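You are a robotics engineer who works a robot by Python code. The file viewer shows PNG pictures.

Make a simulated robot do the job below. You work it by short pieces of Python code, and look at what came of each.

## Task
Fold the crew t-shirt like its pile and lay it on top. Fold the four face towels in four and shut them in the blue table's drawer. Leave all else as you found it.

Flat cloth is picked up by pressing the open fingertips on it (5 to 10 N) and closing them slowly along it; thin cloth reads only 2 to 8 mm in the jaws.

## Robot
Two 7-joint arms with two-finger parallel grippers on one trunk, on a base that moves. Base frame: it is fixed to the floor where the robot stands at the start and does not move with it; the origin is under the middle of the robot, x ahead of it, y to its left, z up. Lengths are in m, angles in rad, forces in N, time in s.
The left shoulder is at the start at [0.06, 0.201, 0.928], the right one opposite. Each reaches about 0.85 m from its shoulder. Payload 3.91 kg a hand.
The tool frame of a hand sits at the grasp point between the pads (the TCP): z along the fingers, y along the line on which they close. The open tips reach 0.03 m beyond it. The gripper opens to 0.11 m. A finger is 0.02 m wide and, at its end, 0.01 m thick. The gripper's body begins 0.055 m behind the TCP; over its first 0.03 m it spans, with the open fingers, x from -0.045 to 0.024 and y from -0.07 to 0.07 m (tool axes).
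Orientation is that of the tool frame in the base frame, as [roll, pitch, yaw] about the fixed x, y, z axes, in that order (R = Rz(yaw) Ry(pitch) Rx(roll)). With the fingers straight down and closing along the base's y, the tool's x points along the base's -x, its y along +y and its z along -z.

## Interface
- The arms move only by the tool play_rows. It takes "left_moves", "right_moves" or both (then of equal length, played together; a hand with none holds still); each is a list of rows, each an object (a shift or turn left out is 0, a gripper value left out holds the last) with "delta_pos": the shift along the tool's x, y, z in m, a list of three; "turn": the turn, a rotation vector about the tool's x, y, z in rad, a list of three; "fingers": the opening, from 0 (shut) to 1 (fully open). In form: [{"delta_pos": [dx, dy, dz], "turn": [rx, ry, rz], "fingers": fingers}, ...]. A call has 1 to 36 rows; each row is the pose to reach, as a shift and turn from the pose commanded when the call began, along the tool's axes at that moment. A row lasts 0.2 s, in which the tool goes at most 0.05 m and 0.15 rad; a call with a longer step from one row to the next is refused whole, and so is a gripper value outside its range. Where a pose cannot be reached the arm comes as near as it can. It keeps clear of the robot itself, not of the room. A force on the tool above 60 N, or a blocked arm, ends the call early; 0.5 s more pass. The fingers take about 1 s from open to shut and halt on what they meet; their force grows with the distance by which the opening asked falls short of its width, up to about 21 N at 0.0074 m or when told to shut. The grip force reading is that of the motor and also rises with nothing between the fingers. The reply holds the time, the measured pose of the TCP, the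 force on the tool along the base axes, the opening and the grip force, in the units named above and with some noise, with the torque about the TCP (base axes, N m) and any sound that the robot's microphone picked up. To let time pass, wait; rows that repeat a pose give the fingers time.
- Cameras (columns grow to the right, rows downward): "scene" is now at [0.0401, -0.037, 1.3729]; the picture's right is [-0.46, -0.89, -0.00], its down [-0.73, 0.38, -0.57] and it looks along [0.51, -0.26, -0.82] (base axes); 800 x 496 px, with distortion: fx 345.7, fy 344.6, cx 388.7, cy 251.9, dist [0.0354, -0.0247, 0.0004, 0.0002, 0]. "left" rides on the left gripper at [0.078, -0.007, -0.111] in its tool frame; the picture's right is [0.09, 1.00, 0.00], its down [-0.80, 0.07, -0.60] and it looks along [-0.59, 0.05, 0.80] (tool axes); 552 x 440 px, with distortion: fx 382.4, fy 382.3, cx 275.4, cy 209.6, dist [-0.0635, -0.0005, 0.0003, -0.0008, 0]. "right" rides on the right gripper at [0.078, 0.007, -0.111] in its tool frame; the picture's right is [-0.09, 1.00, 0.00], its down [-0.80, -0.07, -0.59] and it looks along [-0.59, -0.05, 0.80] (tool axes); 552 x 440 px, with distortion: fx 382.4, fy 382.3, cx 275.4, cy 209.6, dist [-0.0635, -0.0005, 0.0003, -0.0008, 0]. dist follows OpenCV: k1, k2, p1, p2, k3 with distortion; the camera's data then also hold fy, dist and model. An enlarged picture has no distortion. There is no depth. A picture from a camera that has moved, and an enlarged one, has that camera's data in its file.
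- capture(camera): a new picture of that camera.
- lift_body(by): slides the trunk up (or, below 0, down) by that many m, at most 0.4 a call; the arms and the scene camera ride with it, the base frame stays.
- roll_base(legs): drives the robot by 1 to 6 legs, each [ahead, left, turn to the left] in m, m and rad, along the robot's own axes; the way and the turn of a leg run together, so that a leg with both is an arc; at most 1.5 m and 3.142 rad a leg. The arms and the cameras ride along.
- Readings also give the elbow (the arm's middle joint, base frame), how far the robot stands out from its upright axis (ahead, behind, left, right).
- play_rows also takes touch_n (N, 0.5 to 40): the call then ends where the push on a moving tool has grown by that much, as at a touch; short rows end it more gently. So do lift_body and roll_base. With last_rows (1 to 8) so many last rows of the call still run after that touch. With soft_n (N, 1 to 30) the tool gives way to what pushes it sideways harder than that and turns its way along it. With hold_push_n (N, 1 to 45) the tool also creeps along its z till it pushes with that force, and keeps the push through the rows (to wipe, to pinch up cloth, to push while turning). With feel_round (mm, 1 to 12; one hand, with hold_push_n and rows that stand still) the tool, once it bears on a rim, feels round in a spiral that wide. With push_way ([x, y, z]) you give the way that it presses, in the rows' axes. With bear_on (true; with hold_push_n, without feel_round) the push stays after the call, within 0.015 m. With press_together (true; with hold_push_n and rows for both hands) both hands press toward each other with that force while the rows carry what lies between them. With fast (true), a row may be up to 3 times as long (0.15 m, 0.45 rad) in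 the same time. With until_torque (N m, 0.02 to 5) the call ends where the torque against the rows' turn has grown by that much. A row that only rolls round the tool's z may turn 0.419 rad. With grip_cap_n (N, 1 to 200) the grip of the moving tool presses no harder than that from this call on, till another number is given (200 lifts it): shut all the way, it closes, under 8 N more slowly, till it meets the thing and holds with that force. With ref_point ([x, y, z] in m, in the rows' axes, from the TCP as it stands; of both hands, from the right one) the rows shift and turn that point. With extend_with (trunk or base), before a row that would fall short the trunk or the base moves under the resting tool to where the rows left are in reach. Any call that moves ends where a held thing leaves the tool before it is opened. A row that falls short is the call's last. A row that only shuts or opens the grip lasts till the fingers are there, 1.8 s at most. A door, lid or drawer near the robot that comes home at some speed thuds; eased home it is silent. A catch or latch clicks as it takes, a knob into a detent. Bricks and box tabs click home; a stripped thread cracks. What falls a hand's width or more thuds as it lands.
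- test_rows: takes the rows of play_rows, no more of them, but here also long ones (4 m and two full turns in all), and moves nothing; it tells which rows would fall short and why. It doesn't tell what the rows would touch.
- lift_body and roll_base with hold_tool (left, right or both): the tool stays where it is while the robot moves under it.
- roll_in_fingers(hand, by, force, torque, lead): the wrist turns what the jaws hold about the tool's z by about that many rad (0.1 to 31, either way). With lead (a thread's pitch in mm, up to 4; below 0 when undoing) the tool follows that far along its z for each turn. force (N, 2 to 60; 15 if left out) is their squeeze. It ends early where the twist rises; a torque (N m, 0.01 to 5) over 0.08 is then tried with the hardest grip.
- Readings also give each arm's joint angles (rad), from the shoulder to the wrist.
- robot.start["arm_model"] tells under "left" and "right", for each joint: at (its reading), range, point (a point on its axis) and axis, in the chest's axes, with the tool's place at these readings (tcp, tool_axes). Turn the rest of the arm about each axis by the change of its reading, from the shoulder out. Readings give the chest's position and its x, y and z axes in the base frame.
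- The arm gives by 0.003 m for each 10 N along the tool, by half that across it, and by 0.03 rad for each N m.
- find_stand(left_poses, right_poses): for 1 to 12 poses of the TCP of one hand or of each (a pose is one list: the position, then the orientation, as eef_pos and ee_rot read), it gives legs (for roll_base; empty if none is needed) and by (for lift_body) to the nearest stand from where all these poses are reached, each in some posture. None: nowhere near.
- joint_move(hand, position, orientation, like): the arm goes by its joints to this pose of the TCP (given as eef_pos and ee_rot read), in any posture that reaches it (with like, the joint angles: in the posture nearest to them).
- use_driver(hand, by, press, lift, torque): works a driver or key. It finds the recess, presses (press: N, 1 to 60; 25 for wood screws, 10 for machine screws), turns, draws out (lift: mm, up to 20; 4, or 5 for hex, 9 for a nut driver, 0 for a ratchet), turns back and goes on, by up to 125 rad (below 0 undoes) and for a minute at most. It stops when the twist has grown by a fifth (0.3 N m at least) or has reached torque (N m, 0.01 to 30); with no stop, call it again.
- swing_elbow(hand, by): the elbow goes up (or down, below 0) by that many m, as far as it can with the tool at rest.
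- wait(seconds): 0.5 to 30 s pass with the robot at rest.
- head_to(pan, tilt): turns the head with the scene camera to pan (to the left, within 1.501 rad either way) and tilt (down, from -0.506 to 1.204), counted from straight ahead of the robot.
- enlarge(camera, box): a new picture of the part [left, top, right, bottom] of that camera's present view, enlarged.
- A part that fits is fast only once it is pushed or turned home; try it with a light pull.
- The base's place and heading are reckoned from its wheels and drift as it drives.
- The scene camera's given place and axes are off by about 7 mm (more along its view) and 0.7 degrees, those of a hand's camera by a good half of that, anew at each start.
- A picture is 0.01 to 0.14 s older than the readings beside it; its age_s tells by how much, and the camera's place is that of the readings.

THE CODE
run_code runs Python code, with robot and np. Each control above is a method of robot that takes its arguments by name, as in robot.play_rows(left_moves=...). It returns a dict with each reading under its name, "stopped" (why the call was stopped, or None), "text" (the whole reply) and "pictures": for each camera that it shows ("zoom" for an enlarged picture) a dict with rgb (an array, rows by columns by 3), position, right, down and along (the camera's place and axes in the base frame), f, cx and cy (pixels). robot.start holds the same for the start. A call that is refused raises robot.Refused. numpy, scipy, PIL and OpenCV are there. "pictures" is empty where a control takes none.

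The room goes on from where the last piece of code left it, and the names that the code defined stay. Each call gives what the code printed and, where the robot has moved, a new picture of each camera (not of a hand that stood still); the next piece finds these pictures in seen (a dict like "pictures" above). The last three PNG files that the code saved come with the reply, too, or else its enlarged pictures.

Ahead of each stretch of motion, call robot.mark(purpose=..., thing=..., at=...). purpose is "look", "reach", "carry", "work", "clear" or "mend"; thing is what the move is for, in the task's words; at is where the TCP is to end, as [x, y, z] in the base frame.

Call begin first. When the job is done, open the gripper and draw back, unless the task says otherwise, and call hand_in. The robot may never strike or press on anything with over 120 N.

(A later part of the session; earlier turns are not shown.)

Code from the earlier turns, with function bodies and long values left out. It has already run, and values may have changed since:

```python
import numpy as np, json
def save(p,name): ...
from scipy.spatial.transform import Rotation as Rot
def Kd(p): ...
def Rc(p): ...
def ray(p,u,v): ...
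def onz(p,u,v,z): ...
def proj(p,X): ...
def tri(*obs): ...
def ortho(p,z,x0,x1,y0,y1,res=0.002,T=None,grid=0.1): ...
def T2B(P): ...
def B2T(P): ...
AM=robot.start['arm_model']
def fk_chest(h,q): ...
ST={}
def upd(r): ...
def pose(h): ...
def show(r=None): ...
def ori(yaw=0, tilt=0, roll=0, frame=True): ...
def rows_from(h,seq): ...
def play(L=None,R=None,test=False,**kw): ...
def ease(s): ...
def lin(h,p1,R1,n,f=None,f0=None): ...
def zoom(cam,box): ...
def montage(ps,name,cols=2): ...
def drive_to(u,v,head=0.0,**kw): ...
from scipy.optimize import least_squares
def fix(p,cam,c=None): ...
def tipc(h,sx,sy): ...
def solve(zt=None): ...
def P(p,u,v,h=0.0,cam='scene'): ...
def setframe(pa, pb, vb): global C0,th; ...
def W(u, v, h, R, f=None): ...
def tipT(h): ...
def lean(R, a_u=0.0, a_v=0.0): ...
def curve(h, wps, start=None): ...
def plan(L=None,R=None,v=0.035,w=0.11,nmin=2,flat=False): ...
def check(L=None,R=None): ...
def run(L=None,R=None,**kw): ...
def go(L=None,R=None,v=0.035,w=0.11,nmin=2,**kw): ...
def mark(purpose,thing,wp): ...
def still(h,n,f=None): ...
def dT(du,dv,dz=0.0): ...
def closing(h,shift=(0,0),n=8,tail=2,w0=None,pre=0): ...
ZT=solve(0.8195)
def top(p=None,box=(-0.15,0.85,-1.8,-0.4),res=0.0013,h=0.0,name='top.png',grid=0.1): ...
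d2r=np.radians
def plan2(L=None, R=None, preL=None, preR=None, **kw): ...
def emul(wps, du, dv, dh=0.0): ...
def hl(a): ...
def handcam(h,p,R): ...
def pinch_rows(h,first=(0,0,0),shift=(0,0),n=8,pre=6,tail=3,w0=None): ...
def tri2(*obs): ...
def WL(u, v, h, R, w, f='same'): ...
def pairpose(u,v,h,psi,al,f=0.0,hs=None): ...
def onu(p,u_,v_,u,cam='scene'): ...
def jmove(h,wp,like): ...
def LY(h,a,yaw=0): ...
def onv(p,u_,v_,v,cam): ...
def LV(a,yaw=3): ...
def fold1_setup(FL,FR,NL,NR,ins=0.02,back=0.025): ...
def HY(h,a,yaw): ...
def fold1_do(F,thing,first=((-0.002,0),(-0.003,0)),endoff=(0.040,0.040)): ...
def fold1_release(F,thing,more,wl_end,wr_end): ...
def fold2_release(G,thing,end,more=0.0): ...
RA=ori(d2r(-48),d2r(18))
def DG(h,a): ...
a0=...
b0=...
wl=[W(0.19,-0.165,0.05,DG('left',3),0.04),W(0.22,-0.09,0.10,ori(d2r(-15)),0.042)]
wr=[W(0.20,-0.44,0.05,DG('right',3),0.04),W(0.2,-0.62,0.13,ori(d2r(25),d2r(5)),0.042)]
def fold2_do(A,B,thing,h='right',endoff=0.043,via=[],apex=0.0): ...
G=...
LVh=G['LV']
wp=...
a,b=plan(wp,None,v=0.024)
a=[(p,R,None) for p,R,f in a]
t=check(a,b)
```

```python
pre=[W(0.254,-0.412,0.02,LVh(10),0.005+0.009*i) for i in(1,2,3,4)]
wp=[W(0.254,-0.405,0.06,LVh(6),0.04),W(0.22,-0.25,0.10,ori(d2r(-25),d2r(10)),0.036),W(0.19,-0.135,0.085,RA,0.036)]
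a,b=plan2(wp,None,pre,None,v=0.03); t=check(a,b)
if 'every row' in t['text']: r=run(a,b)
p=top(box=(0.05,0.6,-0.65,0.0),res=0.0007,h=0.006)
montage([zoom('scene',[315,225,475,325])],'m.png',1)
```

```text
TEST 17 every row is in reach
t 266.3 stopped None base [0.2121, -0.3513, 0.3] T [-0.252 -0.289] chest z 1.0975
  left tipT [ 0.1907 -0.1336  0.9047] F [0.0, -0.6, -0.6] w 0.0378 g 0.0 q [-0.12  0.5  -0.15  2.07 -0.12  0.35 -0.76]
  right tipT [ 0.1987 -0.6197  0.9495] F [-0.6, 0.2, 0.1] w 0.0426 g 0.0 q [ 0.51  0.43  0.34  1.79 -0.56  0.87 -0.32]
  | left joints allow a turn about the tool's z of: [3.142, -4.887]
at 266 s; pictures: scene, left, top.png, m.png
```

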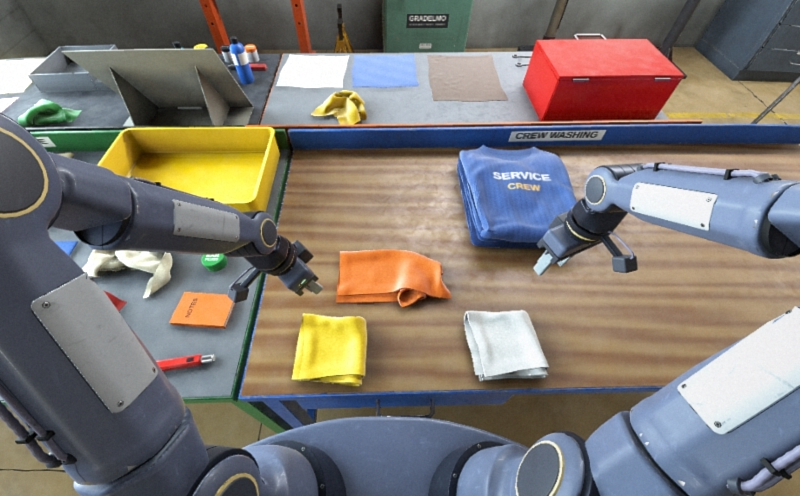

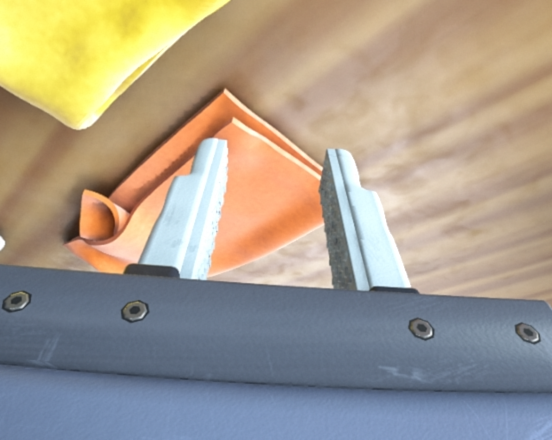

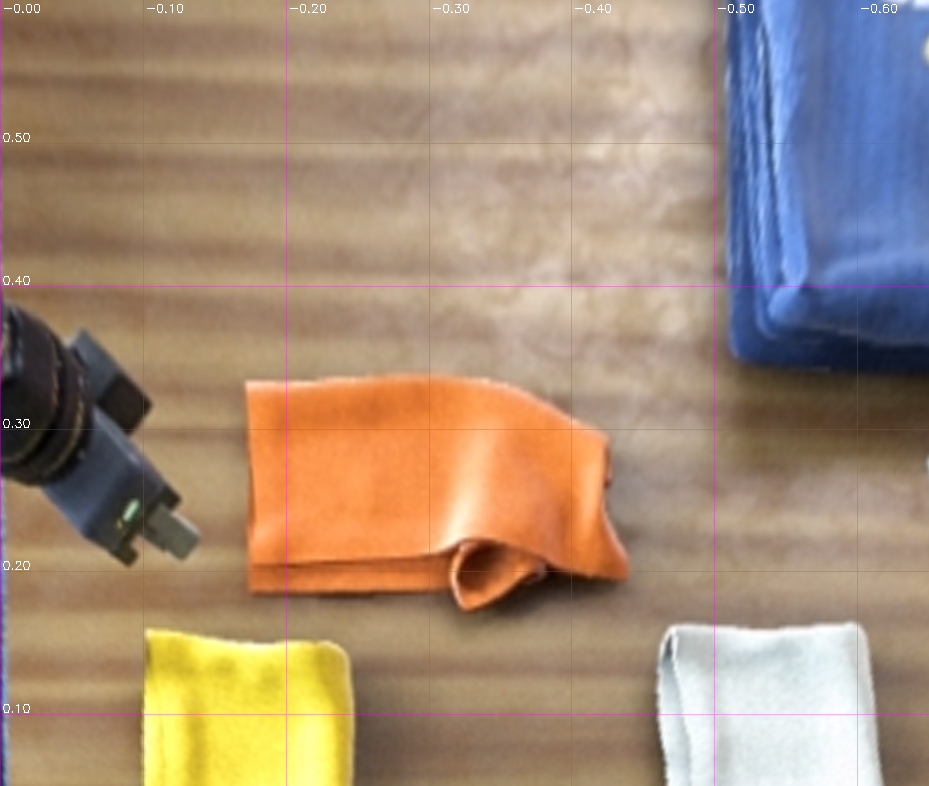

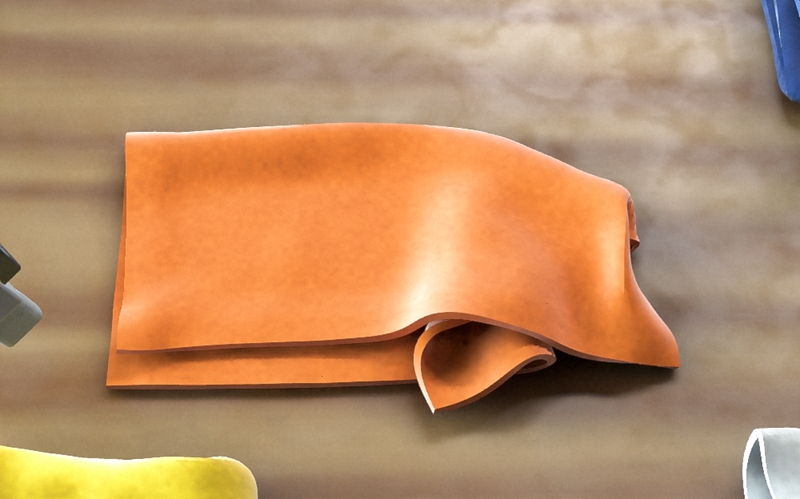

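```python
A=P(seen['left'],233,119,0.009,'left')[:2]; print(A)
dgA=np.array([np.cos(d2r(-45)),np.sin(d2r(-45))]); dgB=np.array([np.cos(d2r(55)),np.sin(d2r(55))]); B=np.array([0.195,-0.440])
RB=ori(d2r(55),d2r(18))
wl=[W(*(A+dgA*0.018),0.05,RA,0.029),W(*(A+dgA*0.03),0.017,RA,0.029)]
wr=[W(*(B+dgB*0.012),0.06,RB,0.033),W(*(B+dgB*0.035),0.014,RB,0.033)]
a,b=plan(wl,wr,v=0.03); t=check(a,b)
mark('mend','orange face towel',wl[-1])
if 'every row' in t['text']: r=run(a,b)
```

```text
[ 0.20265622 -0.18379166]
TEST 10 every row is in reach
t 268.8 stopped None base [0.2121, -0.3513, 0.3] T [-0.252 -0.289] chest z 1.098
  left tipT [ 0.2239 -0.2059  0.8361] F [-0.2, -0.2, -0.5] w 0.0288 g 0.0 q [-0.25  0.82 -0.17  1.93 -0.11  0.21 -0.61]
  right tipT [ 0.2144 -0.4114  0.8318] F [-0.6, 0.4, 0.5] w 0.0336 g 0.1 q [ 0.18  0.81  0.27  1.93 -0.91  0.37 -0.17]
  | left joints allow a turn about the tool's z of: [3.316, -4.712]
  | right joints allow a turn about the tool's z of: [4.887, -3.142]
at 269 s; pictures: scene, right, left
```

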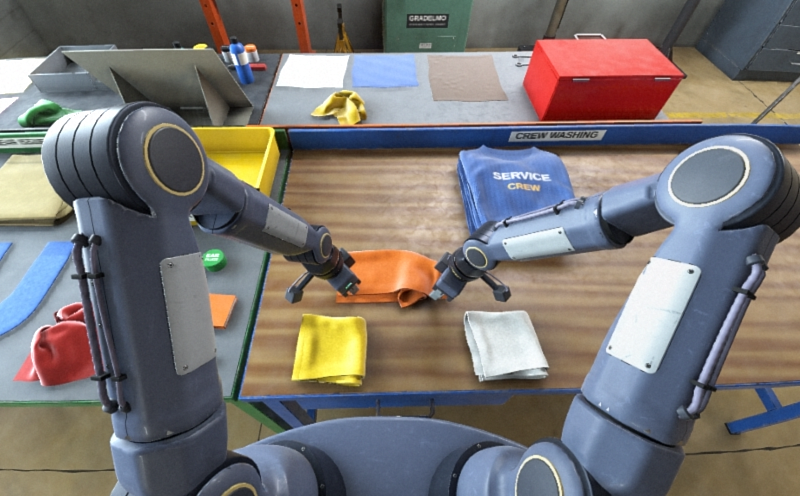

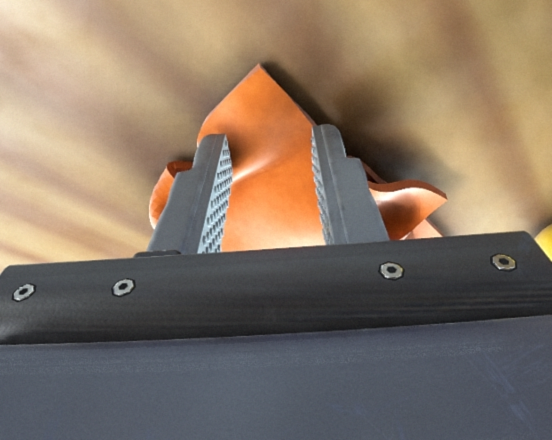

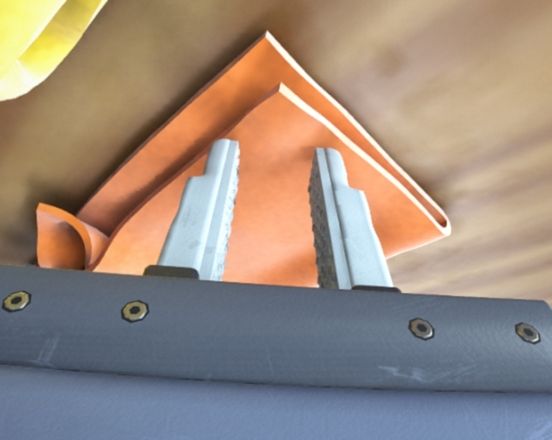

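```python
r=run(pinch_rows('left',(-0.003,0.003,-0.003),(0,0),n=5,pre=6,tail=4),pinch_rows('right',(-0.002,-0.003,-0.003),(0,0),n=5,pre=6,tail=4),hold_push_n=5.5)
tl,tr=tipT('left'),tipT('right')
wl=[W(tl[0],tl[1],0.025,RA,0),W(0.228,-0.198,0.07,DG('left',0),0)]
wr=[W(tr[0],tr[1],0.022,RB,0),W(0.222,-0.415,0.07,DG('right',0),0)]
a,b=plan(wl,wr,v=0.018)
if min(ST['left_width'],ST['right_width'])>0.003: r=run(a,b)
```

```text
t 278.6 stopped None base [0.2121, -0.3513, 0.3] T [-0.252 -0.289] chest z 1.098
  left tipT [ 0.2225 -0.2046  0.8287] F [-0.1, -1.2, 5.2] w 0.0067 g 3.5 q [-0.23  0.84 -0.16  1.93 -0.11  0.18 -0.62]
  right tipT [ 0.2137 -0.4128  0.8255] F [-1.1, -0.3, 7.4] w 0.0065 g 2.8 q [ 0.19  0.83  0.26  1.93 -0.92  0.34 -0.17]
  | left joints allow a turn about the tool's z of: [3.316, -4.887]
  | right joints allow a turn about the tool's z of: [5.061, -3.142]
t 279.9 stopped None base [0.2121, -0.3513, 0.3] T [-0.252 -0.289] chest z 1.0979
  left tipT [ 0.228  -0.1978  0.8865] F [0.8, -2.6, -0.7] w 0.004 g 13.5 q [-0.33  0.71 -0.21  1.88 -0.12  0.43 -0.57]
  right tipT [ 0.2225 -0.4144  0.8874] F [-1.1, 2.4, 0.1] w 0.0042 g 15.0 q [ 0.16  0.7   0.35  1.89 -0.77  0.58 -0.16]
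  | left joints allow a turn about the tool's z of: [3.142, -4.538]
  | right joints allow a turn about the tool's z of: [4.712, -3.142]
at 280 s; pictures: scene, right, left
```

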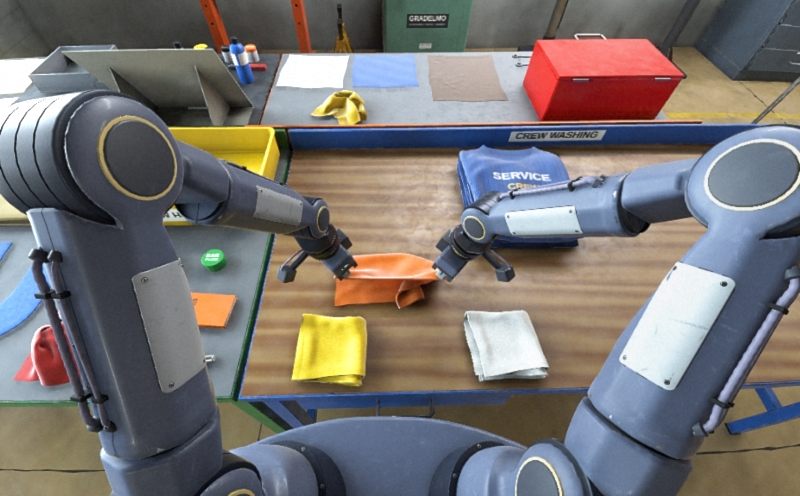

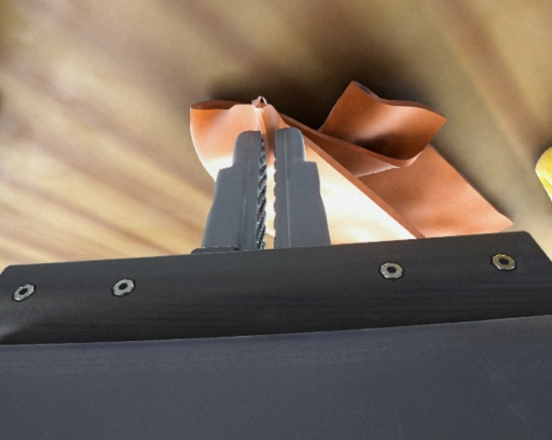

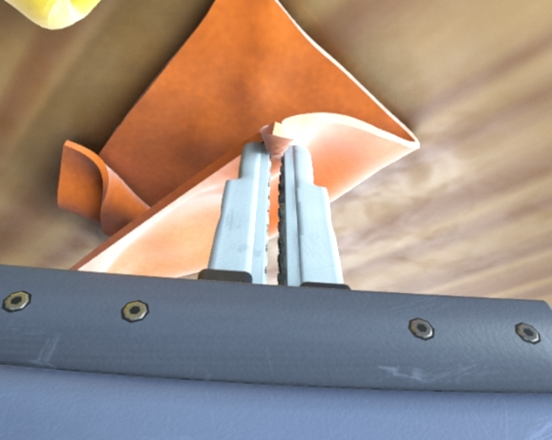

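```python
pts=[(0.265,0.14,-10),(0.25,0.23,-20),(0.205,0.30,-25)]
wl=[W(u+0.002,-0.198,hh,DG('left',al),0) for u,hh,al in pts]; wr=[W(u-0.002,-0.415,hh,DG('right',al),0) for u,hh,al in pts]
a,b=plan(wl,wr,v=0.03); a=[(p,R,None) for p,R,f in a]; b=[(p,R,None) for p,R,f in b]; t=check(a,b)
if 'every row' in t['text']: r=run(a,b)
montage([zoom('scene',[300,190,495,310])],'m.png',1)
```

```text
TEST 10 every row is in reach
t 283.0 stopped None base [0.2121, -0.3513, 0.3] T [-0.252 -0.289] chest z 1.0976
  left tipT [ 0.2076 -0.1995  1.119 ] F [0.2, -1.8, 0.0] w 0.004 g 13.0 q [-0.38  0.56 -0.13  1.27 -0.01  1.61 -0.47]
  right tipT [ 0.2026 -0.4152  1.1186] F [-0.3, 1.0, -0.1] w 0.004 g 14.4 q [ 0.09  0.58  0.56  1.28 -0.32  1.67 -0.34]
  | left joints allow a turn about the tool's z of: [2.793, -4.189]
  | right joints allow a turn about the tool's z of: [3.665, -3.142]
at 283 s; pictures: scene, right, left, m.png
```

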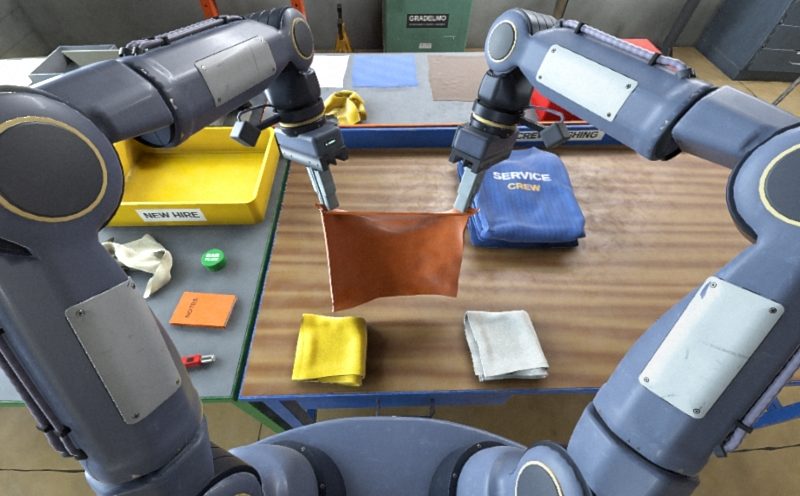

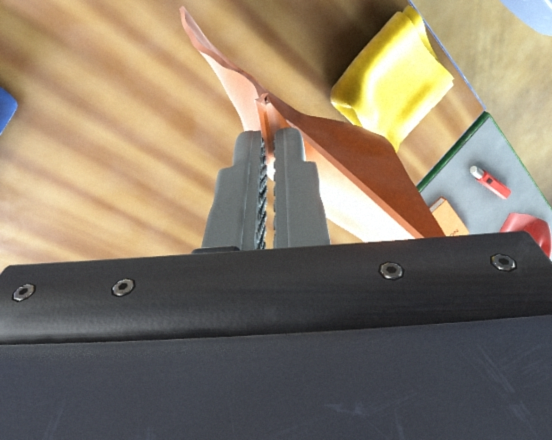

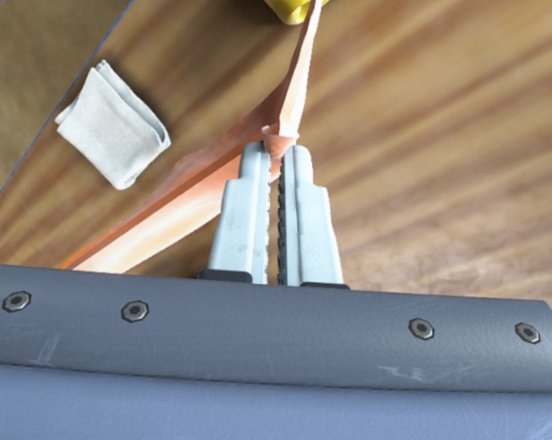

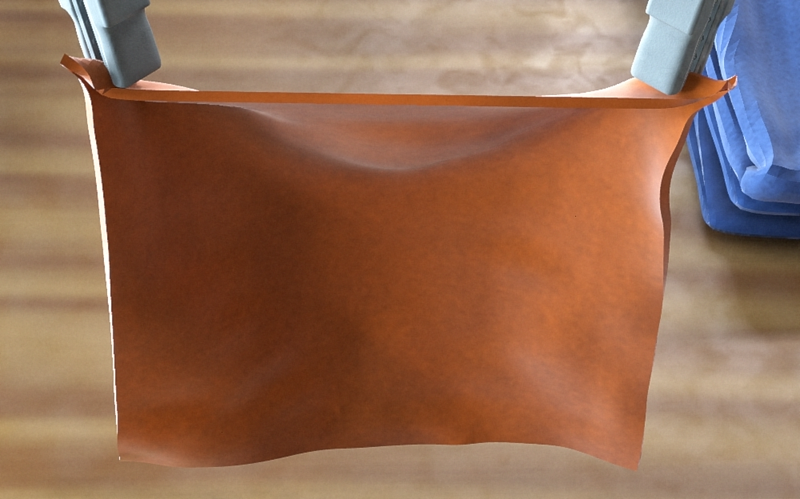

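```python
pts=[(0.198,0.268,-25),(0.217,0.246,-25),(0.265,0.225,-22),(0.32,0.178,-16),(0.362,0.13,-8)]
wl=[W(u,-0.198,hh,DG('left',al),0) for u,hh,al in pts]; wr=[W(u,-0.415,hh,DG('right',al),0) for u,hh,al in pts]
a,b=plan(wl,wr,v=0.026); a=[(p,R,None) for p,R,f in a]; b=[(p,R,None) for p,R,f in b]; t=check(a,b)
mark('work','orange face towel',wl[-1])
if 'every row' in t['text']: r=run(a,b)
p=top(box=(0.05,0.6,-0.65,0.0),res=0.0007,h=0.004)
```

```text
TEST 11 every row is in reach
t 289.6 stopped None base [0.2121, -0.3513, 0.3] T [-0.252 -0.289] chest z 1.0982
  left tipT [ 0.3614 -0.1972  0.9483] F [0.7, -2.7, -0.3] w 0.0038 g 13.6 q [-0.24  0.94 -0.16  1.11 -0.04  1.09 -0.65]
  right tipT [ 0.3621 -0.4161  0.9484] F [-1.2, 2.2, 0.3] w 0.004 g 15.0 q [ 0.1   0.98  0.46  1.08 -0.59  1.21 -0.47]
  | left joints allow a turn about the tool's z of: [2.618, -4.189]
  | right joints allow a turn about the tool's z of: [4.014, -2.618]
at 290 s; pictures: scene, right, left, top.png
```

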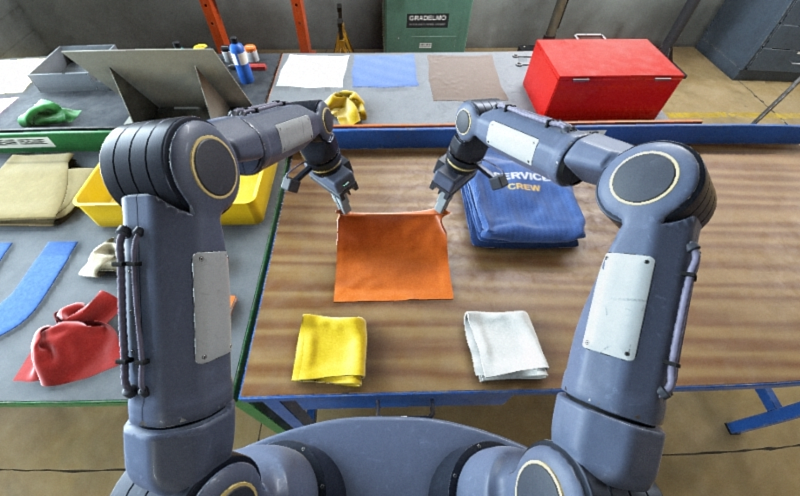

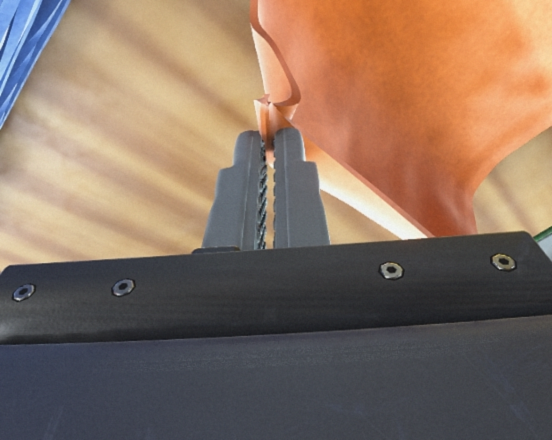

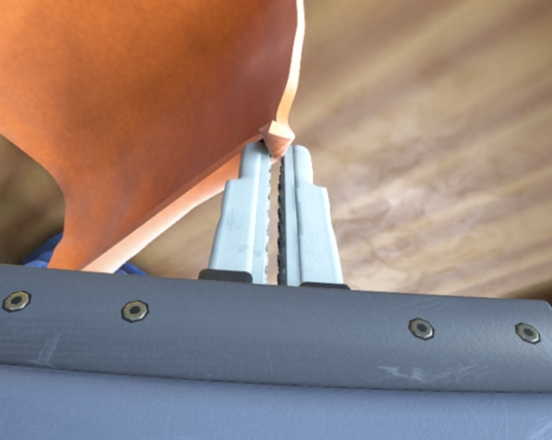

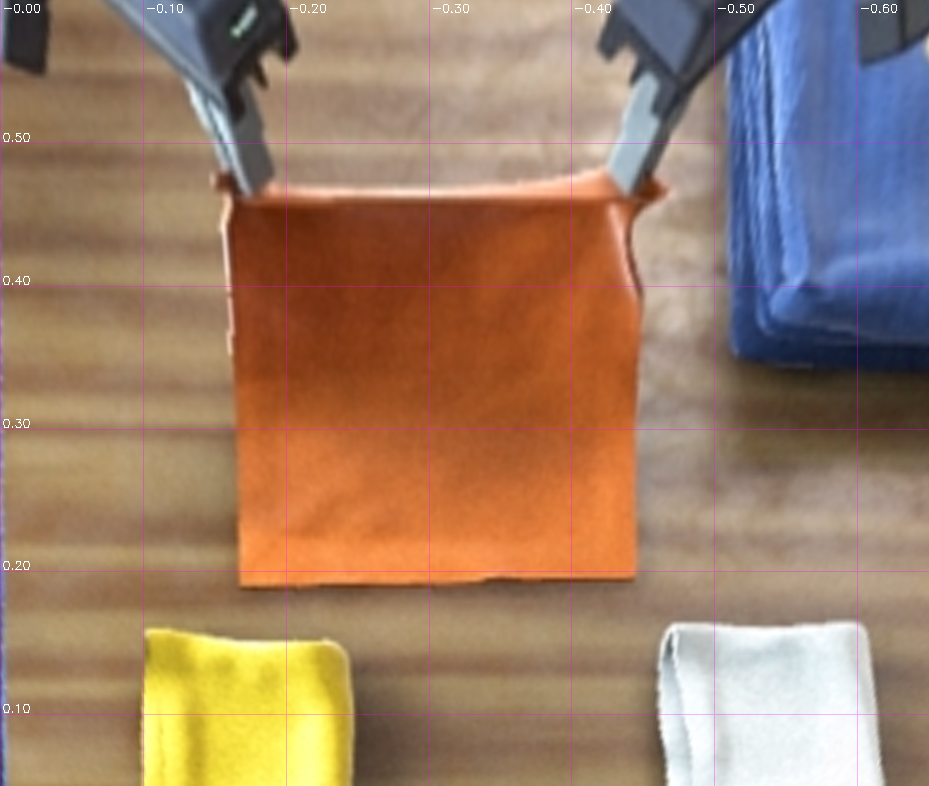

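```python
pts=[(0.322,0.126,-2),(0.273,0.108,6),(0.232,0.068,13),(0.213,0.028,18)]
wl=[W(u-0.003,-0.198,hh,DG('left',al),0) for u,hh,al in pts]; wr=[W(u+0.003,-0.414,hh,DG('right',al),0) for u,hh,al in pts]
a,b=plan(wl,wr,v=0.02); a=[(p,R,None) for p,R,f in a]; b=[(p,R,None) for p,R,f in b]; t=check(a,b)
if 'every row' in t['text']: r=run(a,b)
p=top(box=(0.05,0.6,-0.65,0.0),res=0.0007,h=0.006)
```

```text
TEST 12 every row is in reach
t 293.5 stopped None base [0.2121, -0.3513, 0.3] T [-0.252 -0.289] chest z 1.0985
  left tipT [ 0.2105 -0.1983  0.8468] F [0.4, -1.8, -0.7] w 0.0038 g 13.6 q [-0.5   0.83 -0.41  2.17 -0.18 -0.24 -0.48]
  right tipT [ 0.2161 -0.4145  0.8468] F [-0.8, 1.7, 0.3] w 0.0038 g 14.4 q [-0.69  0.94 -0.75  2.15 -0.93 -0.41  0.27]
  | left joints allow a turn about the tool's z of: [2.618, -5.934]
  | right joints allow a turn about the tool's z of: [6.109, -4.189]
at 294 s; pictures: scene, right, left, top.png
```

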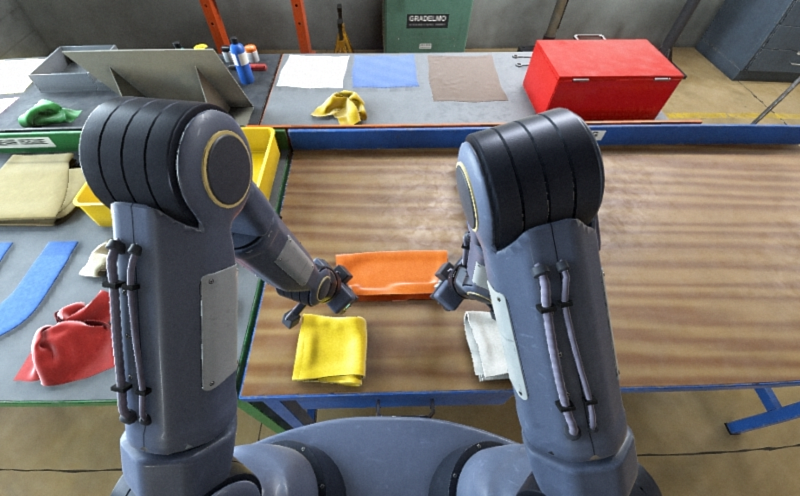

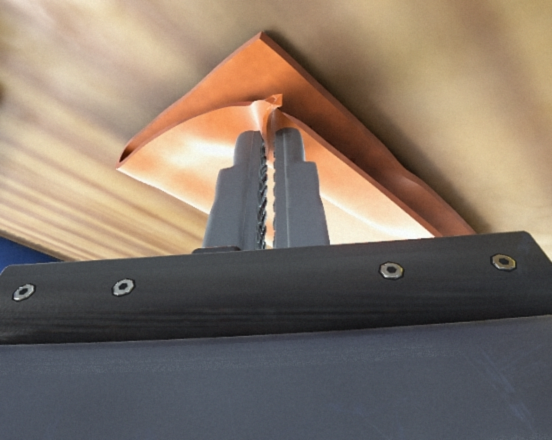

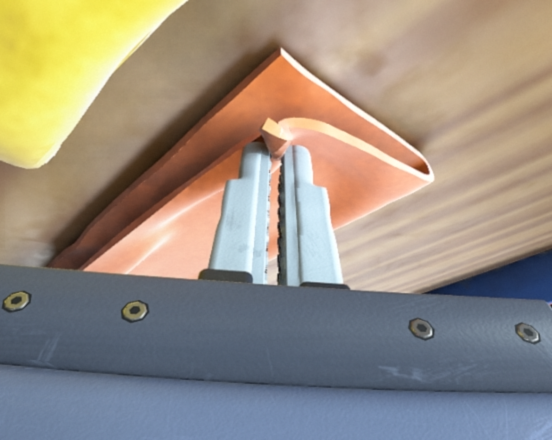

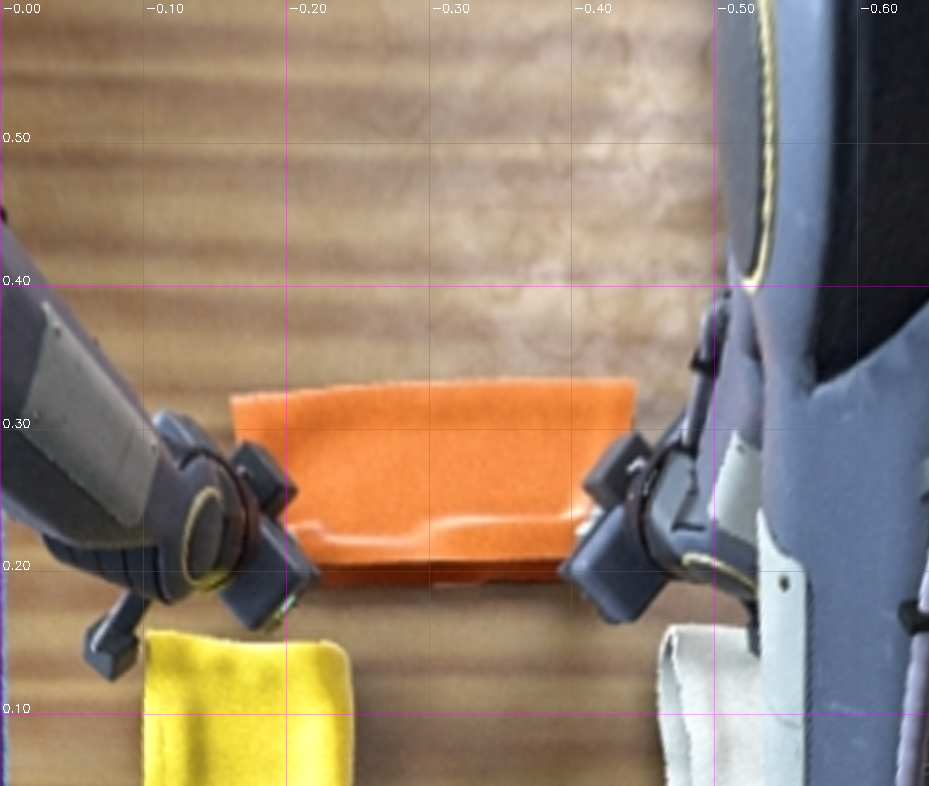

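```python
a0=[W(0.210-0.002*k,-0.198,0.028-0.004*k,DG('left',18),0) for k in(1,2)]+[W(0.206-0.003*i,-0.198+0.002*i,0.02+0.001*i,DG('left',18-2*i),0.004+0.008*i) for i in(1,2,3,4)]
b0=[W(0.216-0.002*k,-0.414,0.028-0.004*k,DG('right',18),0) for k in(1,2)]+[W(0.212-0.003*i,-0.414-0.002*i,0.02+0.001*i,DG('right',18-2*i),0.004+0.008*i) for i in(1,2,3,4)]
a0[0]=a0[0][:2]+(None,); a0[1]=a0[1][:2]+(None,); b0[0]=b0[0][:2]+(None,); b0[1]=b0[1][:2]+(None,)
wl=[W(0.18,-0.165,0.055,DG('left',3),0.04),W(0.2,0.03,0.14,ori(d2r(-15)),0.05)]
wr=[W(0.185,-0.44,0.055,DG('right',3),0.04),W(0.2,-0.47,0.11,ori(d2r(20),d2r(5)),0.05)]
a,b=plan2(wl,wr,a0,b0,v=0.028); t=check(a,b)
mark('clear','orange face towel',wl[-1])
if 'every row' in t['text']: r=run(a,b)
p=top(box=(0.05,0.6,-0.65,0.0),res=0.0007,h=0.006)
montage([zoom('scene',[315,225,475,325])],'m.png',1)
```

```text
TEST 16 every row is in reach
t 297.8 stopped None base [0.2121, -0.3513, 0.3] T [-0.252 -0.289] chest z 1.0983
  left tipT [0.1989 0.0297 0.9602] F [-0.2, -0.4, -0.1] w 0.05 g 0.0 q [-0.19  0.46 -0.51  1.76 -0.16  0.88 -0.43]
  right tipT [ 0.1998 -0.4698  0.9292] F [-0.5, 0.0, -0.1] w 0.0483 g 0.1 q [-0.95  0.99 -1.26  1.89 -2.3  -0.88  2.15]
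  | left joints allow a turn about the tool's z of: [2.967, -4.363]
  | right joints allow a turn about the tool's z of: [1.047, -5.585]
at 298 s; pictures: scene, right, left, top.png, m.png
```

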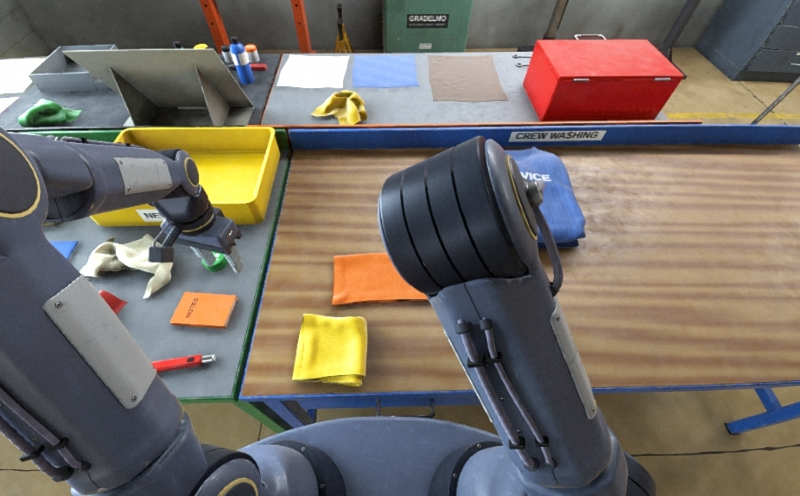

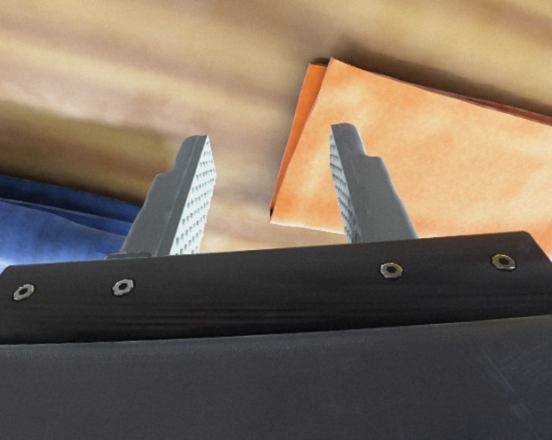

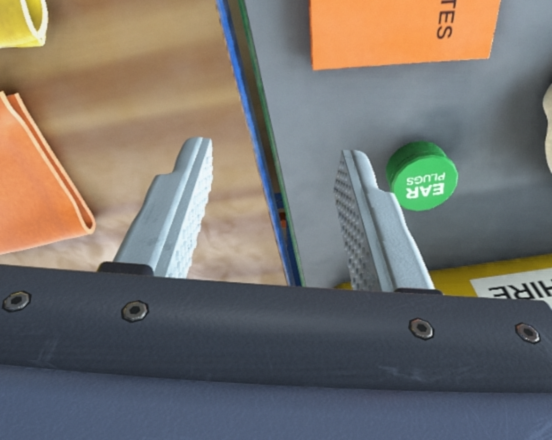

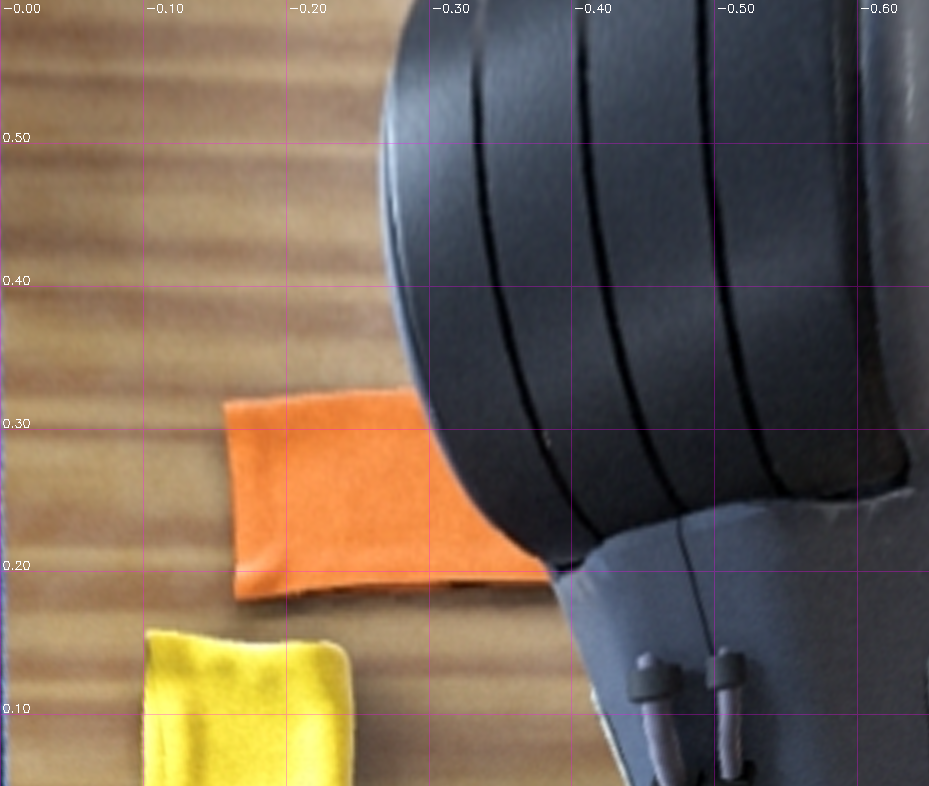

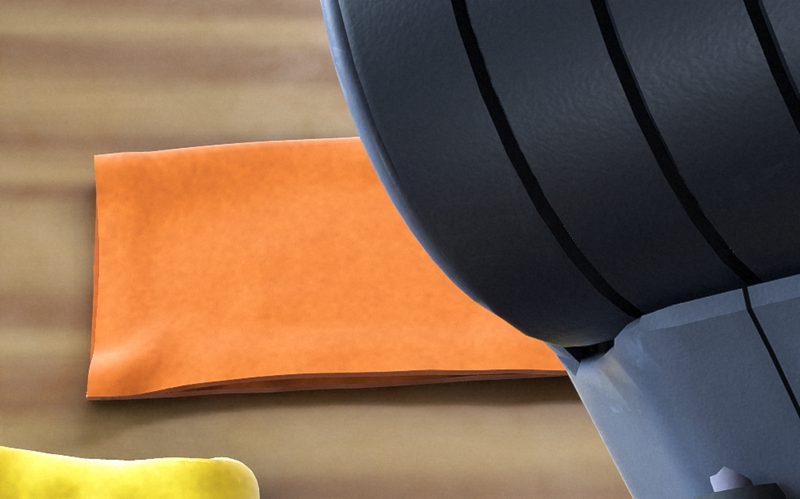

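```python
print(P(seen['right'],311,63,0.004,'right'),P(seen['right'],332,57,0.008,'right'),P(seen['right'],270,222,0.006,'right'))
def fk(h,q):
    p,R,pts,ax=fk_chest(h,q); c=np.array(ST['chest position']); A=np.array(ST['chest axes']).T
    return c+A@p, A@R, (c+pts@A.T)
def ik(h,wp,like,wq=0.02):
    lo,hi=np.array(AM[h]['range']).T
    def res(q):
        p,R,_=fk(h,q); return np.r_[(p-wp[0])*10,(Rot.from_matrix(R)*wp[1].inv()).as_rotvec()*2,wq*(q-like)]
    s=least_squares(res,np.clip(like,lo+1e-3,hi-1e-3),bounds=(lo,hi)); return s.x,np.linalg.norm(s.fun[:6])
def jpath(h,q1):
    q0=np.array(ST[h+'_joint angles'])
    for s in np.linspace(0,1,7):
        p,R,pts=fk(h,q0+(q1-q0)*s); t=B2T(p+R[:,2]*0.03)[0]; t[2]-=ZT; c=B2T(p+R@np.array([0.09,0,-0.11]))[0]; c[2]-=ZT
        print(round(s,2),'tip',np.round(t,3),'cam',np.round(c,3))
wp=W(0.25,-0.205,0.085,LV(0,3)); q,e=ik('right',wp,np.array([-0.5,1.2,0.1,1.1,-0.5,1.0,0.7])); print(np.round(q,2),e); jpath('right',q)
```

```text
[ 0.19579034 -0.44371673  0.8230783 ] [ 0.18750699 -0.43316775  0.8270783 ] [ 0.33407335 -0.43463282  0.8250783 ]
[-0.52  1.1   0.11  1.24 -0.45  1.05  0.78] 5.098399034877821e-05
0.0 tip [ 0.198 -0.469  0.111] cam [ 0.103 -0.504  0.243]
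0.17 tip [ 0.3   -0.402  0.103] cam [ 0.172 -0.457  0.194]
0.33 tip [ 0.37  -0.349  0.11 ] cam [ 0.221 -0.401  0.165]
0.5 tip [ 0.401 -0.319  0.113] cam [ 0.242 -0.349  0.152]
0.67 tip [ 0.39  -0.297  0.098] cam [ 0.232 -0.3    0.152]
0.83 tip [ 0.336 -0.262  0.078] cam [ 0.199 -0.251  0.172]
1.0 tip [ 0.25  -0.205  0.085] cam [ 0.16  -0.21   0.225]
at 298 s; pictures: none, as the robot has not moved
```

```python
A=np.array([0.25,-0.162]); B=np.array([0.263,-0.439]); d=(B-A)/np.linalg.norm(B-A); yaw=float(np.degrees(np.arctan2(d[0],-d[1]))); print(yaw)
LVh=lambda a: LV(-a,yaw)
p0=A+d*0.036
mark('reach','orange face towel',W(*p0,0.014,LVh(0)))
r=jmove('right',W(*p0,0.08,LVh(0)),[float(x) for x in q])
r=go(None,[W(*p0,0.014,LVh(0),0.052)],v=0.025)
mark('work','orange face towel',W(*(B-d*0.053),0.028,LVh(0)))
r=run(None,pinch_rows('right',(0,0,-0.002),tuple(d*0.02),n=9,pre=5),hold_push_n=8)
p0=tipT('right')[:2]; p1=B-d*0.053
wp=[W(*(p0+(p1-p0)*s),hh,LVh(al),0) for s,hh,al in((0.07,0.03,-4),(0.25,0.06,-12))]
a,b=plan(None,wp,v=0.015); r=run(a,b)
```

```text
2.6870000021240537
t 302.0 stopped None base [0.2121, -0.3513, 0.3] T [-0.252 -0.289] chest z 1.0981
  left tipT [0.1989 0.03   0.9601] F [-0.2, -0.2, 0.1] w 0.05 g 0.1 q [-0.19  0.46 -0.52  1.76 -0.16  0.88 -0.43]
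  right tipT [ 0.252  -0.1983  0.8993] F [-0.3, -0.1, -0.2] w 0.0483 g 0.1 q [-0.54  1.12  0.08  1.21 -0.42  1.05  0.78]
t 303.2 stopped None base [0.2121, -0.3513, 0.3] T [-0.252 -0.289] chest z 1.0981
  left tipT [0.1989 0.03   0.9601] F [-0.3, -0.1, 0.0] w 0.05 g 0.1 q [-0.19  0.46 -0.52  1.76 -0.16  0.88 -0.43]
  right tipT [ 0.2517 -0.1982  0.8325] F [-0.1, 0.0, 0.1] w 0.0512 g 0.1 q [-0.52  1.24  0.05  1.22 -0.44  0.92  0.79]
  | right joints allow a turn about the tool's z of: [2.967, -4.014]
t 306.8 stopped None base [0.2121, -0.3513, 0.3] T [-0.252 -0.289] chest z 1.0981
  left tipT [0.1989 0.0301 0.9602] F [-0.2, -0.2, 0.1] w 0.05 g 0.1 q [-0.19  0.46 -0.51  1.76 -0.16  0.88 -0.43]
  right tipT [ 0.2534 -0.2162  0.8259] F [-0.4, 2.0, 7.7] w 0.0109 g 19.9 q [-0.49  1.22  0.04  1.27 -0.45  0.87  0.78]
  | right joints allow a turn about the tool's z of: [2.967, -4.014]
t 308.6 stopped None base [0.2121, -0.3513, 0.3] T [-0.252 -0.289] chest z 1.0981
  left tipT [0.1992 0.0296 0.9604] F [-0.4, -0.1, 0.2] w 0.05 g 0.0 q [-0.19  0.46 -0.51  1.76 -0.16  0.89 -0.43]
  right tipT [ 0.2547 -0.2605  0.8756] F [-0.3, 0.0, -0.2] w 0.0105 g 21.2 q [-0.28  1.    0.16  1.45 -0.37  0.79  0.58]
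  | right joints allow a turn about the tool's z of: [3.316, -4.014]
at 309 s; pictures: scene, right
```

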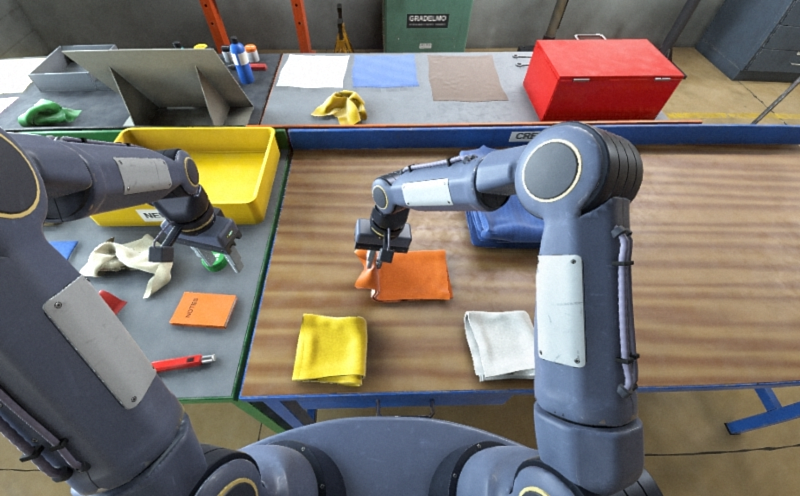

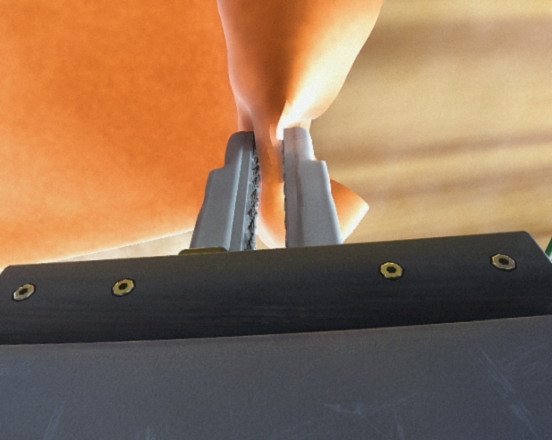

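```python
wp=[W(*(p0+(p1-p0)*s),hh,LVh(al)) for s,hh,al in((0.56,0.076,-25),(0.85,0.054,-35),(1,0.028,-38))]
a,b=plan(None,wp,v=0.02); t=check(a,b)
if 'every row' in t['text']: r=run(a,b)
G=dict(d=d,LV=LVh,h='right')
p=top(box=(0.05,0.6,-0.65,0.0),res=0.0007,h=0.01)
```

```text
TEST 9 every row is in reach
t 311.4 stopped None base [0.2121, -0.3513, 0.3] T [-0.252 -0.289] chest z 1.0981
  left tipT [0.1992 0.0289 0.9605] F [-0.4, 0.0, 0.2] w 0.05 g 0.0 q [-0.19  0.46 -0.51  1.76 -0.16  0.88 -0.43]
  right tipT [ 0.2599 -0.3858  0.8478] F [0.2, 0.0, 0.2] w 0.0103 g 20.8 q [ 0.43  1.01  0.48  1.54 -0.15  0.74 -0.08]
  | right joints allow a turn about the tool's z of: [3.84, -3.491]
at 311 s; pictures: scene, right, top.png
```

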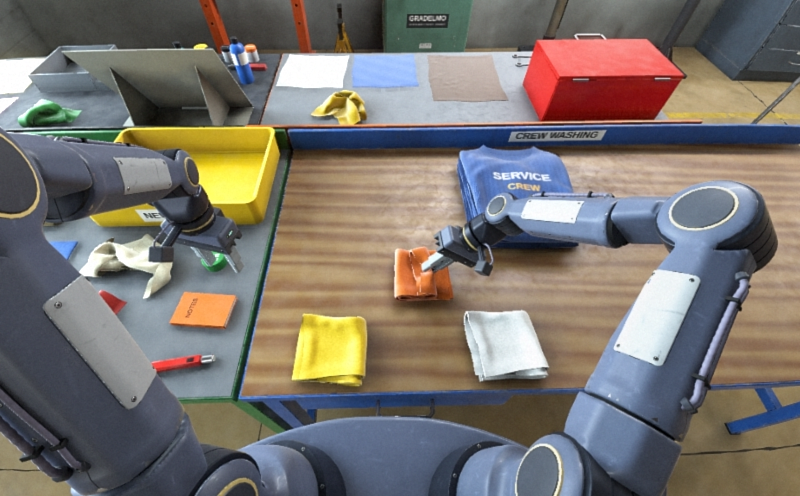

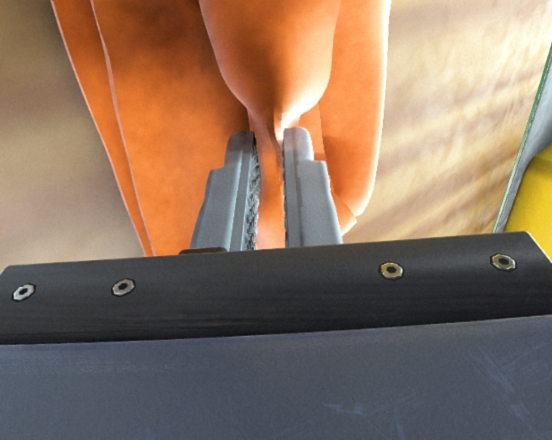

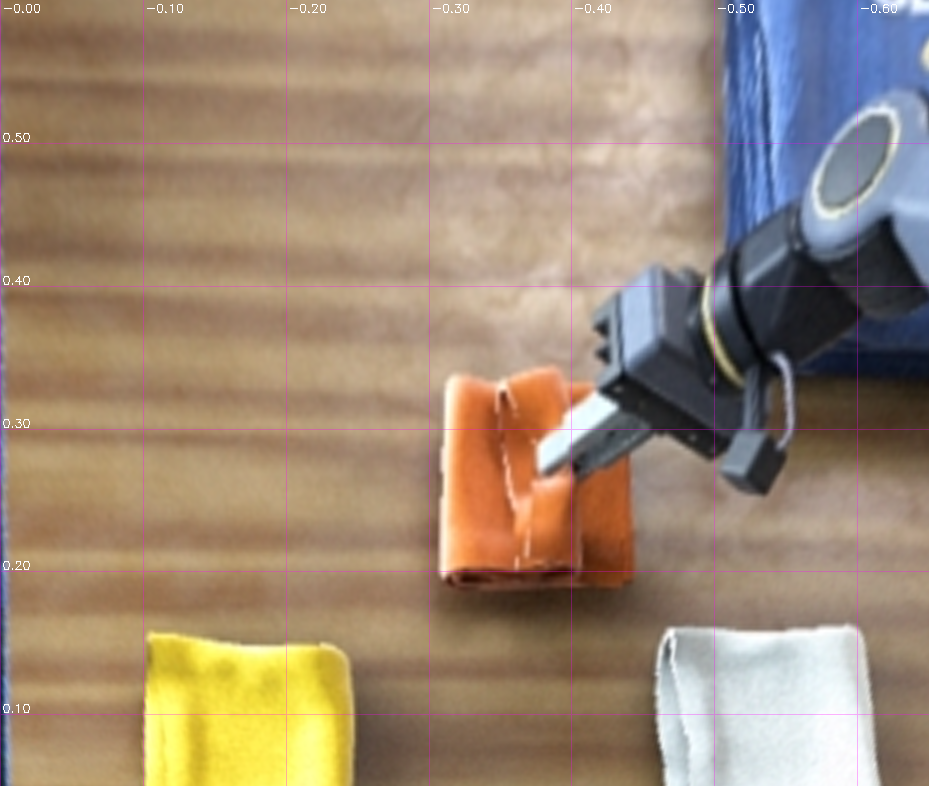

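```python
p1=tipT('right')[:2]
pre=[W(*(p1+d*0.002*i),0.028+0.0008*i,LVh(-38+3*i),0.010+0.008*i) for i in(1,2,3,4)]
wp=[W(*(p1+d*0.07),0.029,LVh(-10),0.042),W(*(p1+d*0.078+np.array([-0.005,0])),0.07,LVh(-4),0.042),W(0.15,-0.56,0.13,ori(d2r(3)),0.042)]
a,b=plan2(None,wp,None,pre,v=0.024,w=0.115); t=check(a,b); mark('clear','orange face towel',wp[-1])
if 'every row' in t['text']: r=run(a,b)
p=top(box=(0.05,0.6,-0.65,0.0),res=0.0007,h=0.012)
montage([zoom('scene',[360,225,493,315])],'m.png',1)
```

```text
TEST 17 every row is in reach
t 315.2 stopped None base [0.2121, -0.3513, 0.3] T [-0.252 -0.289] chest z 1.0987
  left tipT [0.1991 0.0289 0.9606] F [-0.1, -0.4, 0.0] w 0.05 g 0.1 q [-0.18  0.46 -0.51  1.75 -0.15  0.88 -0.43]
  right tipT [ 0.1488 -0.5596  0.9493] F [0.0, 0.1, -0.1] w 0.0422 g 0.0 q [ 0.13  0.36  0.05  1.97 -0.5   0.84  0.19]
  | right joints allow a turn about the tool's z of: [4.189, -3.665]
at 315 s; pictures: scene, right, top.png, m.png
```

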